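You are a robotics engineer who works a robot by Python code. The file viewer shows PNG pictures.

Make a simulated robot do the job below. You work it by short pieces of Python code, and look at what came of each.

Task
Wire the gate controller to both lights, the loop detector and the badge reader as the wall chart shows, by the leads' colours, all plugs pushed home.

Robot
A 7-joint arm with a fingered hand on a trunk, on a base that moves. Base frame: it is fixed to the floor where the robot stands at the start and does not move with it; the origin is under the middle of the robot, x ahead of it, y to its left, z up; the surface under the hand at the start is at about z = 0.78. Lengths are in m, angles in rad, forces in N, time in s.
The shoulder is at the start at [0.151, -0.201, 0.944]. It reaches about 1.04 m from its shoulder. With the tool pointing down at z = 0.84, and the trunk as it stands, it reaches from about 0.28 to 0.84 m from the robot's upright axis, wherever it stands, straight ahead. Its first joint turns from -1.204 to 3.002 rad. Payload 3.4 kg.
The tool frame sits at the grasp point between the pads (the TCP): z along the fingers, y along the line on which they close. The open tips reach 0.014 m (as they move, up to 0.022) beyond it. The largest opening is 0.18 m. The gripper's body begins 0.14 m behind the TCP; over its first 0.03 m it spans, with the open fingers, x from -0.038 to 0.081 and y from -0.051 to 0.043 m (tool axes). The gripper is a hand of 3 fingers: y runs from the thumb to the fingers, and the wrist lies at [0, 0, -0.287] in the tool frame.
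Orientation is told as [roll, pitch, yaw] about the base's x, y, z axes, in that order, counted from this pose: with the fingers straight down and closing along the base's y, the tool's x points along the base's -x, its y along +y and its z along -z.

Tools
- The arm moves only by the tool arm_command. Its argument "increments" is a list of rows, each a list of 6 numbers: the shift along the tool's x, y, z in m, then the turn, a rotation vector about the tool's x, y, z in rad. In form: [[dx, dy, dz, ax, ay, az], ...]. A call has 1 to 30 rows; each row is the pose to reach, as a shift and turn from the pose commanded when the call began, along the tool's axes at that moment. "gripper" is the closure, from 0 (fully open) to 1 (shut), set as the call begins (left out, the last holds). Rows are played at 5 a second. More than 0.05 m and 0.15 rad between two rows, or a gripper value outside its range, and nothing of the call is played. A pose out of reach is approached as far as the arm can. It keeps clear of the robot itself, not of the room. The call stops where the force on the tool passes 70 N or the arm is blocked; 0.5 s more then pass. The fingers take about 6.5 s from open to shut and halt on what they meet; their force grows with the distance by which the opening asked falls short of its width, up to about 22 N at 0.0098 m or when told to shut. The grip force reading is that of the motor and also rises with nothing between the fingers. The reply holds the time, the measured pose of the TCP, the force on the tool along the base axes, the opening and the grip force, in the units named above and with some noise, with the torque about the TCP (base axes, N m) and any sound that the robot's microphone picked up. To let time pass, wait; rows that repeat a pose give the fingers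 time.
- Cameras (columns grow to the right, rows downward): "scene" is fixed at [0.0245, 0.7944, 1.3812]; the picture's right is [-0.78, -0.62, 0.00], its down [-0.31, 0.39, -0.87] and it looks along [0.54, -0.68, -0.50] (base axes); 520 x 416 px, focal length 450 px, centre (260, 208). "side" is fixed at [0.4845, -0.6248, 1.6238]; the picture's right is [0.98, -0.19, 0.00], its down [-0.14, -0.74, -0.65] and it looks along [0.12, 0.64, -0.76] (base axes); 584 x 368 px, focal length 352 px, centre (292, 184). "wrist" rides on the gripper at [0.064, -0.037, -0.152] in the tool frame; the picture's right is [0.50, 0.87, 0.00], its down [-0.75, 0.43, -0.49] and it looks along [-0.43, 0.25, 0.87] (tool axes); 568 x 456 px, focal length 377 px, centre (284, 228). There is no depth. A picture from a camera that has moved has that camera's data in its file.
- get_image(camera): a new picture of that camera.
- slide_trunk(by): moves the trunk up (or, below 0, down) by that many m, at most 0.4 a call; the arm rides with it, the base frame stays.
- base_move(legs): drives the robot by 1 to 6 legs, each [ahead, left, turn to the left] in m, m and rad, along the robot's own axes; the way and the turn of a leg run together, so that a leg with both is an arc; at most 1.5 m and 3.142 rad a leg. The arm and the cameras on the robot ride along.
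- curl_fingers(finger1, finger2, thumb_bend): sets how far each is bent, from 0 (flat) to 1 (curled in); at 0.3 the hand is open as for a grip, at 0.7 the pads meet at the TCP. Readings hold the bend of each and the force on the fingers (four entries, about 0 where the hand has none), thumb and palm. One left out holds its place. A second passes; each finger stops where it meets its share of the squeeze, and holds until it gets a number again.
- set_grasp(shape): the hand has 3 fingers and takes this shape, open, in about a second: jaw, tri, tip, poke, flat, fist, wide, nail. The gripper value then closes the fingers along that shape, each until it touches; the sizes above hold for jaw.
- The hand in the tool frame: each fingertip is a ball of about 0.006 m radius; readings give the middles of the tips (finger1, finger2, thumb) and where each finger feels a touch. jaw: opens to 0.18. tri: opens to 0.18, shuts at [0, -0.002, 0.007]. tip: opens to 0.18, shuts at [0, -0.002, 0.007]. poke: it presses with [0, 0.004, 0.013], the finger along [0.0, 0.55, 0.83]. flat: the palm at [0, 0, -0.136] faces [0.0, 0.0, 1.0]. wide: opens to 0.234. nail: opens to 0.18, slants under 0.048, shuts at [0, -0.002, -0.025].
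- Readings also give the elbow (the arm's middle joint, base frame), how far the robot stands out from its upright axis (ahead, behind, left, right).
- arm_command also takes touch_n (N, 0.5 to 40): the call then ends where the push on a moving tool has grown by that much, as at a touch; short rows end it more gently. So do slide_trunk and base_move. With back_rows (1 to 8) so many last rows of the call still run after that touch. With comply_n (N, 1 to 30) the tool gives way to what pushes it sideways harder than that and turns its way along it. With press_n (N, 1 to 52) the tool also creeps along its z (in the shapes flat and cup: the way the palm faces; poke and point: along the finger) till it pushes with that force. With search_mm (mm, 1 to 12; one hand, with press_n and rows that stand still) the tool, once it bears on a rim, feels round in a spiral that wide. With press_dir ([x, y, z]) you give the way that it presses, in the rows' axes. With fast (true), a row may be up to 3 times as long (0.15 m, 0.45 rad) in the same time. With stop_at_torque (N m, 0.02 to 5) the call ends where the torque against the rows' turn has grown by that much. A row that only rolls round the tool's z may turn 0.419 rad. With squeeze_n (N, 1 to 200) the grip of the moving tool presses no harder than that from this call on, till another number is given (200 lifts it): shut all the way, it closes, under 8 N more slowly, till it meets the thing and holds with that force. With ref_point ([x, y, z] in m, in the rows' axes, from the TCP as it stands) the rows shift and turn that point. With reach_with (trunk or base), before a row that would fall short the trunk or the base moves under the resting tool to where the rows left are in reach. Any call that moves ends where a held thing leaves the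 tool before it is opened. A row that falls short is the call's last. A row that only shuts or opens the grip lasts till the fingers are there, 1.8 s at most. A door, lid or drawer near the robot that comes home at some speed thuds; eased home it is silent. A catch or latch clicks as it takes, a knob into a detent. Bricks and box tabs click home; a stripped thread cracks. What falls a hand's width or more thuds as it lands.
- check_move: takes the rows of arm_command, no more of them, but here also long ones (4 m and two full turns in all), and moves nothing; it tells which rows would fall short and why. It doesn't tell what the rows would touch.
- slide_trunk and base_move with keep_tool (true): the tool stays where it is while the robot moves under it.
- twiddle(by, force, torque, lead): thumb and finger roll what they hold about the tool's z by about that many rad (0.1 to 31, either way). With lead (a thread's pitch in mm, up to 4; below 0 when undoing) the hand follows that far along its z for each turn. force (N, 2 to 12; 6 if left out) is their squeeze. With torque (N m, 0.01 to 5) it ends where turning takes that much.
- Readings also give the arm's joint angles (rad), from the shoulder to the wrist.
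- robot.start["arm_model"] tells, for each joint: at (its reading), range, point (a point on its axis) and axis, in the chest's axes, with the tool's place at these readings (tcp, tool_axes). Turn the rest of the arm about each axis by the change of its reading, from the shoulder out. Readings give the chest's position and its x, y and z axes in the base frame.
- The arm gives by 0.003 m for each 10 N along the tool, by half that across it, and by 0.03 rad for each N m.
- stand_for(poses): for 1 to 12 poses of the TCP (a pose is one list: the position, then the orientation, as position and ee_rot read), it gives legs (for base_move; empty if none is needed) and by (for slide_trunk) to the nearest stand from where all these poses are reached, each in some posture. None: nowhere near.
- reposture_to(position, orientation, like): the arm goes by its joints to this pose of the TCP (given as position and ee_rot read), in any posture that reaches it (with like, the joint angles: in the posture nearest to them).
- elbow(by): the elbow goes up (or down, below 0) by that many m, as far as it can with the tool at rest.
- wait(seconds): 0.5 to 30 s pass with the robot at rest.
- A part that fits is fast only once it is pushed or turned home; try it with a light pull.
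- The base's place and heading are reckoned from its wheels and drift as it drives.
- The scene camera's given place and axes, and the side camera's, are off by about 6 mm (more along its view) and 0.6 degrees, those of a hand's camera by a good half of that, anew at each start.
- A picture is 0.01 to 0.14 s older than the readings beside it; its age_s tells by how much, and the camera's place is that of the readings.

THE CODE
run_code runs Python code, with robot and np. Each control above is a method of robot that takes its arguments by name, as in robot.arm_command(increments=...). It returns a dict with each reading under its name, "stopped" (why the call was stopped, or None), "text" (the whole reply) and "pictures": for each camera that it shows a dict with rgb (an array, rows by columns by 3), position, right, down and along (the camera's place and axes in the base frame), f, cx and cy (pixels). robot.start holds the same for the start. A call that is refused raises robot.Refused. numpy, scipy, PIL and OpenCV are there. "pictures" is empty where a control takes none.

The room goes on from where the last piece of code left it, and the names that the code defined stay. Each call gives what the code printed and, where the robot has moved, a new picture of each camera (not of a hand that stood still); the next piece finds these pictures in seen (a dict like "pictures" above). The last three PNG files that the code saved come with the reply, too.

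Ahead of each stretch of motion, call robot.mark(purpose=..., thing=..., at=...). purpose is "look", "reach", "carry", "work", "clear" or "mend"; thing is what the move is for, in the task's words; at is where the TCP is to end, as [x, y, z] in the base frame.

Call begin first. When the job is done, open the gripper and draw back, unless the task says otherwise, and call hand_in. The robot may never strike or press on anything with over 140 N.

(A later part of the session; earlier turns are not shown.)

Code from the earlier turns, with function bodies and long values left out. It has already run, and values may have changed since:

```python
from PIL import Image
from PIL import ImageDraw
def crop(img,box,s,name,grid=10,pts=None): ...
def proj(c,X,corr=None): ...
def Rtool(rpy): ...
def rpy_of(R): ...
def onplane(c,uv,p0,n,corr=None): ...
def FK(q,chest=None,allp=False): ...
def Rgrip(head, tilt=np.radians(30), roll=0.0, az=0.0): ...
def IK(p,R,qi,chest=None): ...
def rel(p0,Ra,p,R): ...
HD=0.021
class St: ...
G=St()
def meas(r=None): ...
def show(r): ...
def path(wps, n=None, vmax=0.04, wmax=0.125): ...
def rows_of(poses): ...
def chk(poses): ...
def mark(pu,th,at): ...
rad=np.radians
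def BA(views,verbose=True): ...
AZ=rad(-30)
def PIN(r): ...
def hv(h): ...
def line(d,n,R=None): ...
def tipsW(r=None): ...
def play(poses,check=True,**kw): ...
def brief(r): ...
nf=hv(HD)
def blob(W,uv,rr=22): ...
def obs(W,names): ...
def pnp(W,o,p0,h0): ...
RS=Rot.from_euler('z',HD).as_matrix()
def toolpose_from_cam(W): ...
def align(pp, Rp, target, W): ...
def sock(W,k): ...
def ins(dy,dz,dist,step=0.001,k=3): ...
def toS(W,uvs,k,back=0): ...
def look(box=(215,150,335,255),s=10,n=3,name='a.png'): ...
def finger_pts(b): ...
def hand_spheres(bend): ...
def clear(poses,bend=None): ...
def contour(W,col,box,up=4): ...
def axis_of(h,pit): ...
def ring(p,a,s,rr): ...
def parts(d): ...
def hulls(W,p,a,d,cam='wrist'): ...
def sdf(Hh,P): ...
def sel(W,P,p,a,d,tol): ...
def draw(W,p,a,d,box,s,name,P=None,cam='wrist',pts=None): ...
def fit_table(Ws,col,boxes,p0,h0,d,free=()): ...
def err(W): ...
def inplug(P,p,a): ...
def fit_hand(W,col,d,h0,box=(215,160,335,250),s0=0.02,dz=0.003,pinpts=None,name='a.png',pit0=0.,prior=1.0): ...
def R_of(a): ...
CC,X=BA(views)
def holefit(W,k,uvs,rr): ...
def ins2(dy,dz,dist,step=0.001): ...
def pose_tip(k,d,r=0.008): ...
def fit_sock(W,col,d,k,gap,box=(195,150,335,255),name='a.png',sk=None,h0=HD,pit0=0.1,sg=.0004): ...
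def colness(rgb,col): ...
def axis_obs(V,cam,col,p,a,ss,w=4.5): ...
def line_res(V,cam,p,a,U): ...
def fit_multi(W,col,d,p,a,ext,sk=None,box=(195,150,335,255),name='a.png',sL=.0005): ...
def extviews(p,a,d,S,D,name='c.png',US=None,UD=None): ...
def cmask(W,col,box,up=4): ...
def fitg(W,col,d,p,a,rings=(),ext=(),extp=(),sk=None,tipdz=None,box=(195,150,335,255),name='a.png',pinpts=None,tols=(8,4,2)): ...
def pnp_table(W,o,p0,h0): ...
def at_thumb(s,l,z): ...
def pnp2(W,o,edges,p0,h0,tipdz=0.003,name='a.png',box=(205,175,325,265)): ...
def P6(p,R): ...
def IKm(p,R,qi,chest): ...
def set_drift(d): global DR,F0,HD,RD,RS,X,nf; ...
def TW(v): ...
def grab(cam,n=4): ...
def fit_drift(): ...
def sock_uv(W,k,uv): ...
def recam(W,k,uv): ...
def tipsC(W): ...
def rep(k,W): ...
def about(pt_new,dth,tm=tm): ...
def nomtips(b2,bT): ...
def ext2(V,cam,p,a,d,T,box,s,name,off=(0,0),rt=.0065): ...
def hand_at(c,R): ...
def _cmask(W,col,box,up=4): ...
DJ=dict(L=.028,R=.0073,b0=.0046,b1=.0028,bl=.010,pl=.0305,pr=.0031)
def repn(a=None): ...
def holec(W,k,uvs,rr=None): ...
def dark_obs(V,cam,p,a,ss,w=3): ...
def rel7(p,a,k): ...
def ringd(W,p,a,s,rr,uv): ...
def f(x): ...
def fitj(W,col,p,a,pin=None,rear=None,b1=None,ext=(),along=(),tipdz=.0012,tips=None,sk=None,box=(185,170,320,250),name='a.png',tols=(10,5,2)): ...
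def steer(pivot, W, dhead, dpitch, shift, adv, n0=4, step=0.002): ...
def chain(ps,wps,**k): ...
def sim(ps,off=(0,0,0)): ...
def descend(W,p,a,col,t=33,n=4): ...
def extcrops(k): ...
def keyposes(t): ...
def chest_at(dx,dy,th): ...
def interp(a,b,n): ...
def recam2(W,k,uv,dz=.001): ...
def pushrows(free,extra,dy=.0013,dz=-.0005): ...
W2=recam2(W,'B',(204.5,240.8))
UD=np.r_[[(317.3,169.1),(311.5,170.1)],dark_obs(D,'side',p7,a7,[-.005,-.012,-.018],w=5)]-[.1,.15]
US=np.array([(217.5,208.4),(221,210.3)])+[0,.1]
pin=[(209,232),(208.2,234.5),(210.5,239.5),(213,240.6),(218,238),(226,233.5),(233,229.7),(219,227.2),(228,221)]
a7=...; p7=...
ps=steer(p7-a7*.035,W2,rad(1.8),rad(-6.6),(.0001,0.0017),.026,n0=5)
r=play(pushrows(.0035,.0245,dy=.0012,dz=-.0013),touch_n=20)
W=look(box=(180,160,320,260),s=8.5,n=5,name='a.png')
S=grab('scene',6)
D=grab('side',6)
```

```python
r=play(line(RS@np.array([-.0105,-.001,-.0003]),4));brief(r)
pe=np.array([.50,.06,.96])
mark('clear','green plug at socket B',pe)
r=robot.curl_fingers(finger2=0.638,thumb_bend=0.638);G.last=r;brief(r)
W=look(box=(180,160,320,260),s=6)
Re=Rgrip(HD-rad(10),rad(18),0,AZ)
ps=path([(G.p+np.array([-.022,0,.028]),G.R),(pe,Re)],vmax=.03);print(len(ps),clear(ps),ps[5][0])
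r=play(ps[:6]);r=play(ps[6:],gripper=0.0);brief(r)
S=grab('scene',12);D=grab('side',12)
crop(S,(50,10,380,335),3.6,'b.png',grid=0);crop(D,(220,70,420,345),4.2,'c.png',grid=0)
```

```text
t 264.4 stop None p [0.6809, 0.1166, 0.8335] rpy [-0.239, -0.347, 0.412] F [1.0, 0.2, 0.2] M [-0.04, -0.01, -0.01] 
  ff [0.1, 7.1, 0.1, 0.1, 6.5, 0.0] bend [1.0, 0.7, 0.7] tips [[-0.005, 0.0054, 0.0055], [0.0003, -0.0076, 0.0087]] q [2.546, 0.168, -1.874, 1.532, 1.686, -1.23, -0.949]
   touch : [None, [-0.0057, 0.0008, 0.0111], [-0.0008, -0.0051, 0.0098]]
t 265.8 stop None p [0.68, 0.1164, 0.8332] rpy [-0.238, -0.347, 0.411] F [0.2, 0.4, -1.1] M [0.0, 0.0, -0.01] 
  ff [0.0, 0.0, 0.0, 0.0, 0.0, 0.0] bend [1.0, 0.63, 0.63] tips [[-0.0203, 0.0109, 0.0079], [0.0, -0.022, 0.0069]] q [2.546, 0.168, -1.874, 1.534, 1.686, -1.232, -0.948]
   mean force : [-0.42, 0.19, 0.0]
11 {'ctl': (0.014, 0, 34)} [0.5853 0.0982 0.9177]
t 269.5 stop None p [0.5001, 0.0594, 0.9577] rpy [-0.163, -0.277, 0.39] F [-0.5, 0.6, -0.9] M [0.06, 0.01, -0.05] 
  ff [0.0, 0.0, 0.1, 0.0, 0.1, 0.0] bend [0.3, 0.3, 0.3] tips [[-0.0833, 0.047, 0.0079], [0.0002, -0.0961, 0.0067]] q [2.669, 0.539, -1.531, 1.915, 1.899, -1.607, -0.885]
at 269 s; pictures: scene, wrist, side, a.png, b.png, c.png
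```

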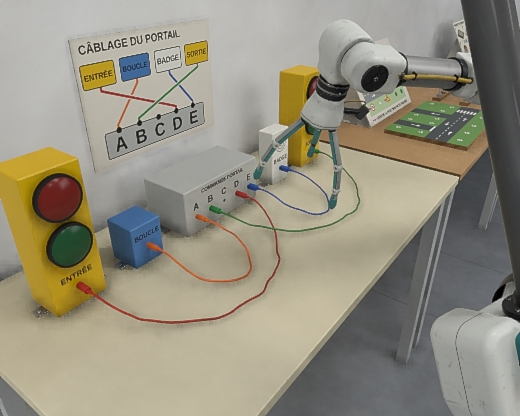

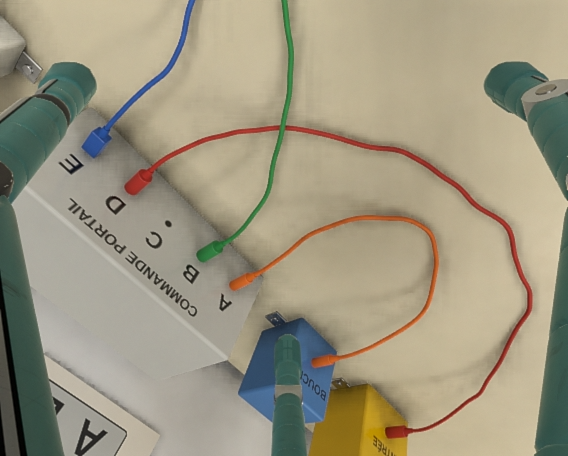

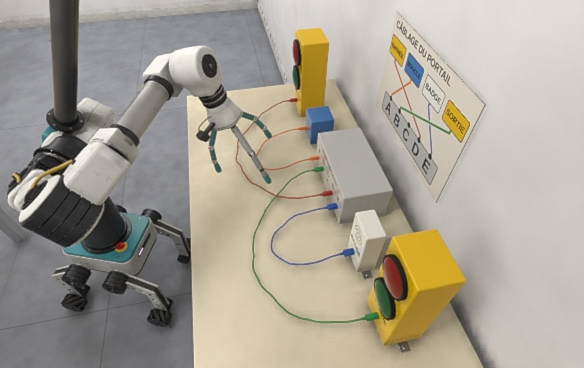

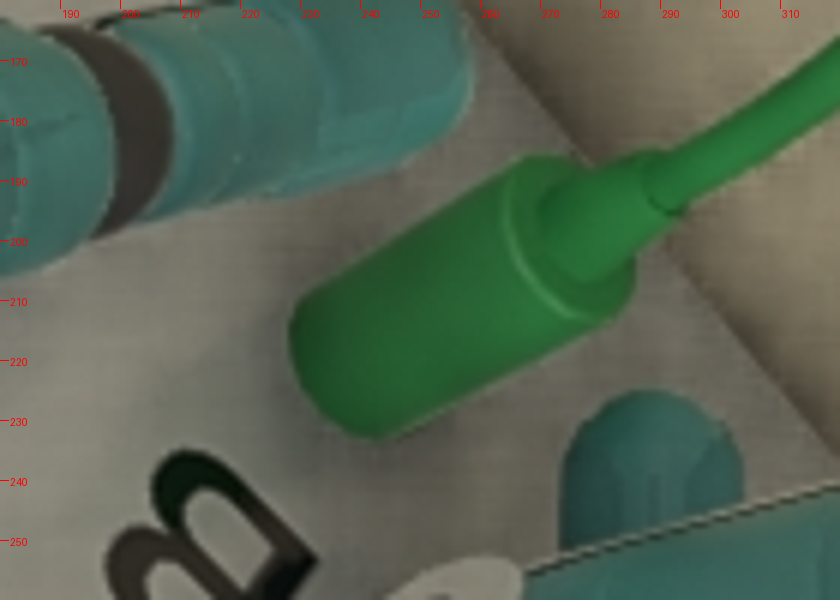

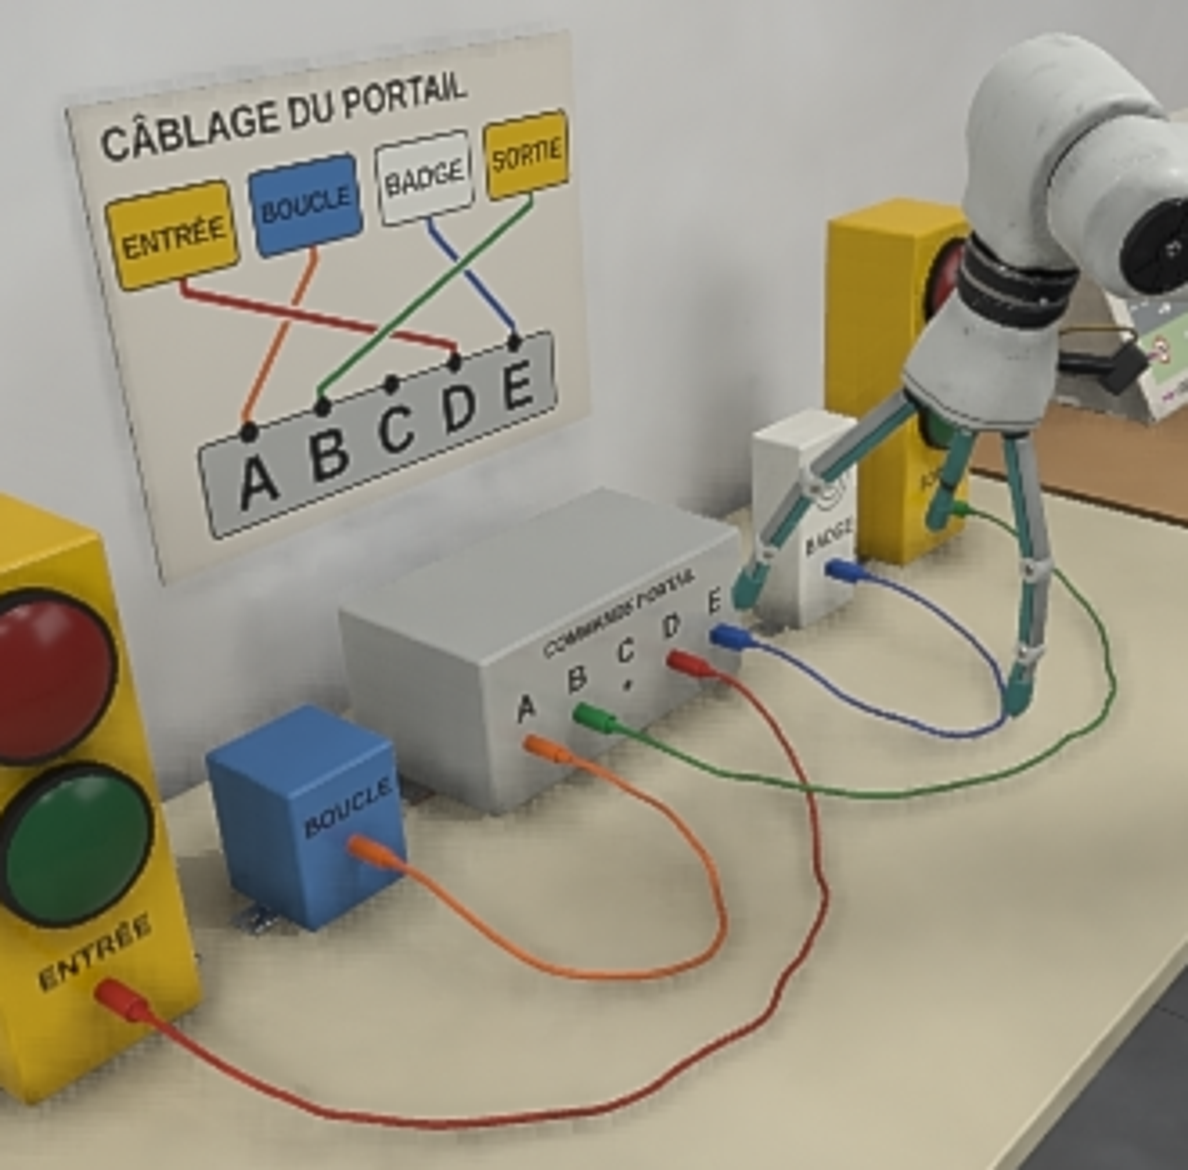

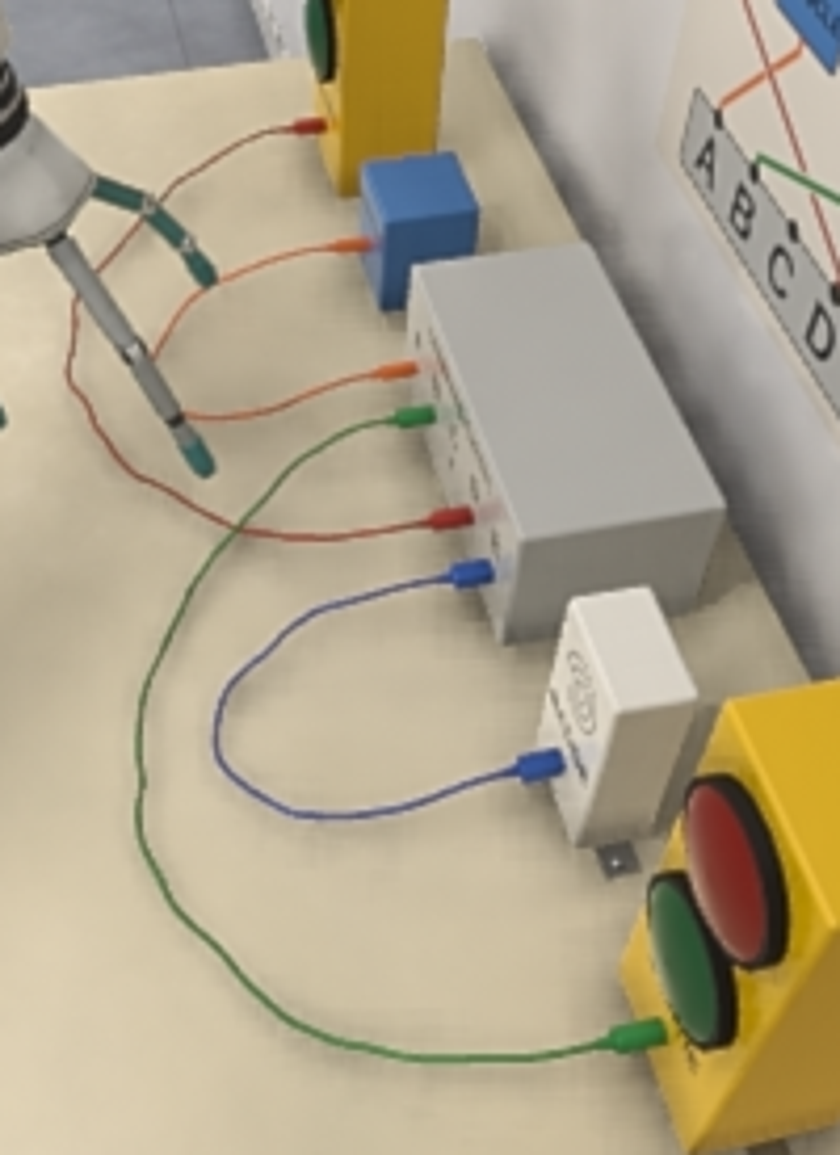

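```python
im=Image.new('RGB',(1248,480))
for i,k in enumerate(['ENTREE','BOUCLE','A','B','D','E','BADGE','SORTIE']):
    u=proj(D,X[k],CC['side']);c=u.astype(int)
    t=crop(D,(c[0]-18,c[1]-9,c[0]+8,c[1]+11),12,'a.png',grid=0,pts=[u]);ImageDraw.Draw(t).text((4,4),k,fill=(0,0,0));im.paste(t,(312*(i%4),240*(i//4)))
im.save('a.png')
W=grab('wrist',6);crop(W,(60,110,430,450),3.3,'b.png',grid=0)
```

```text
at 269 s; pictures: a.png, b.png
```

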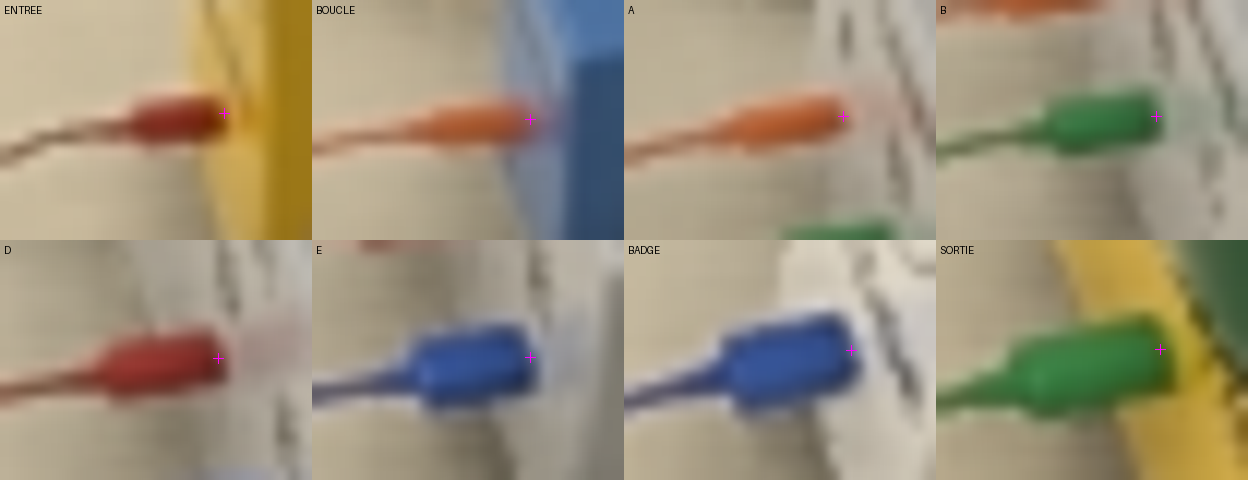

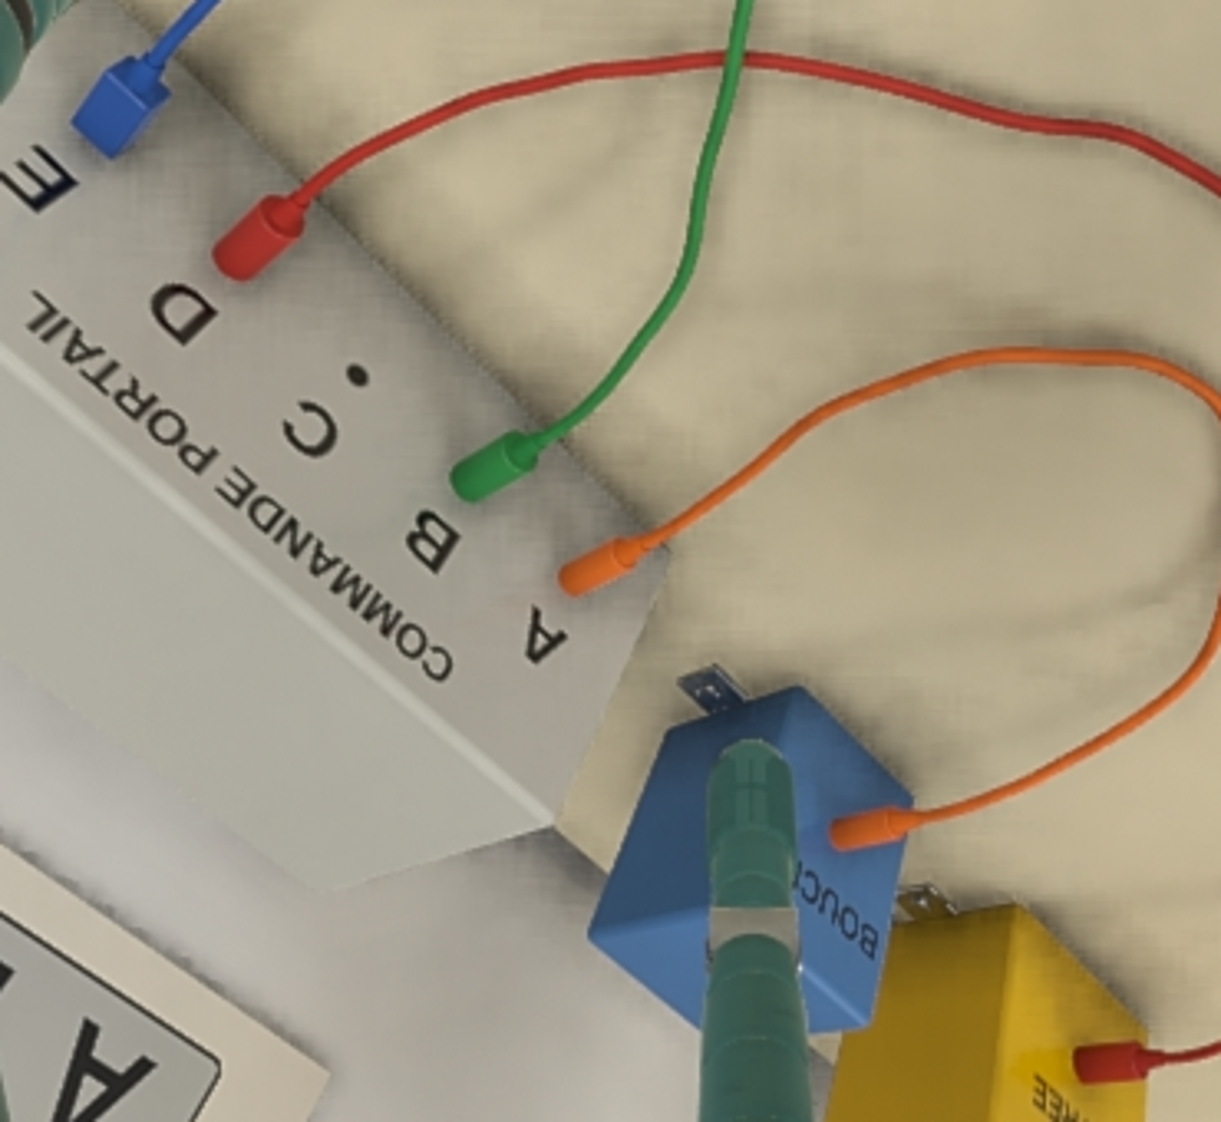

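Request:
hand_in()

```text
Handed in.
```

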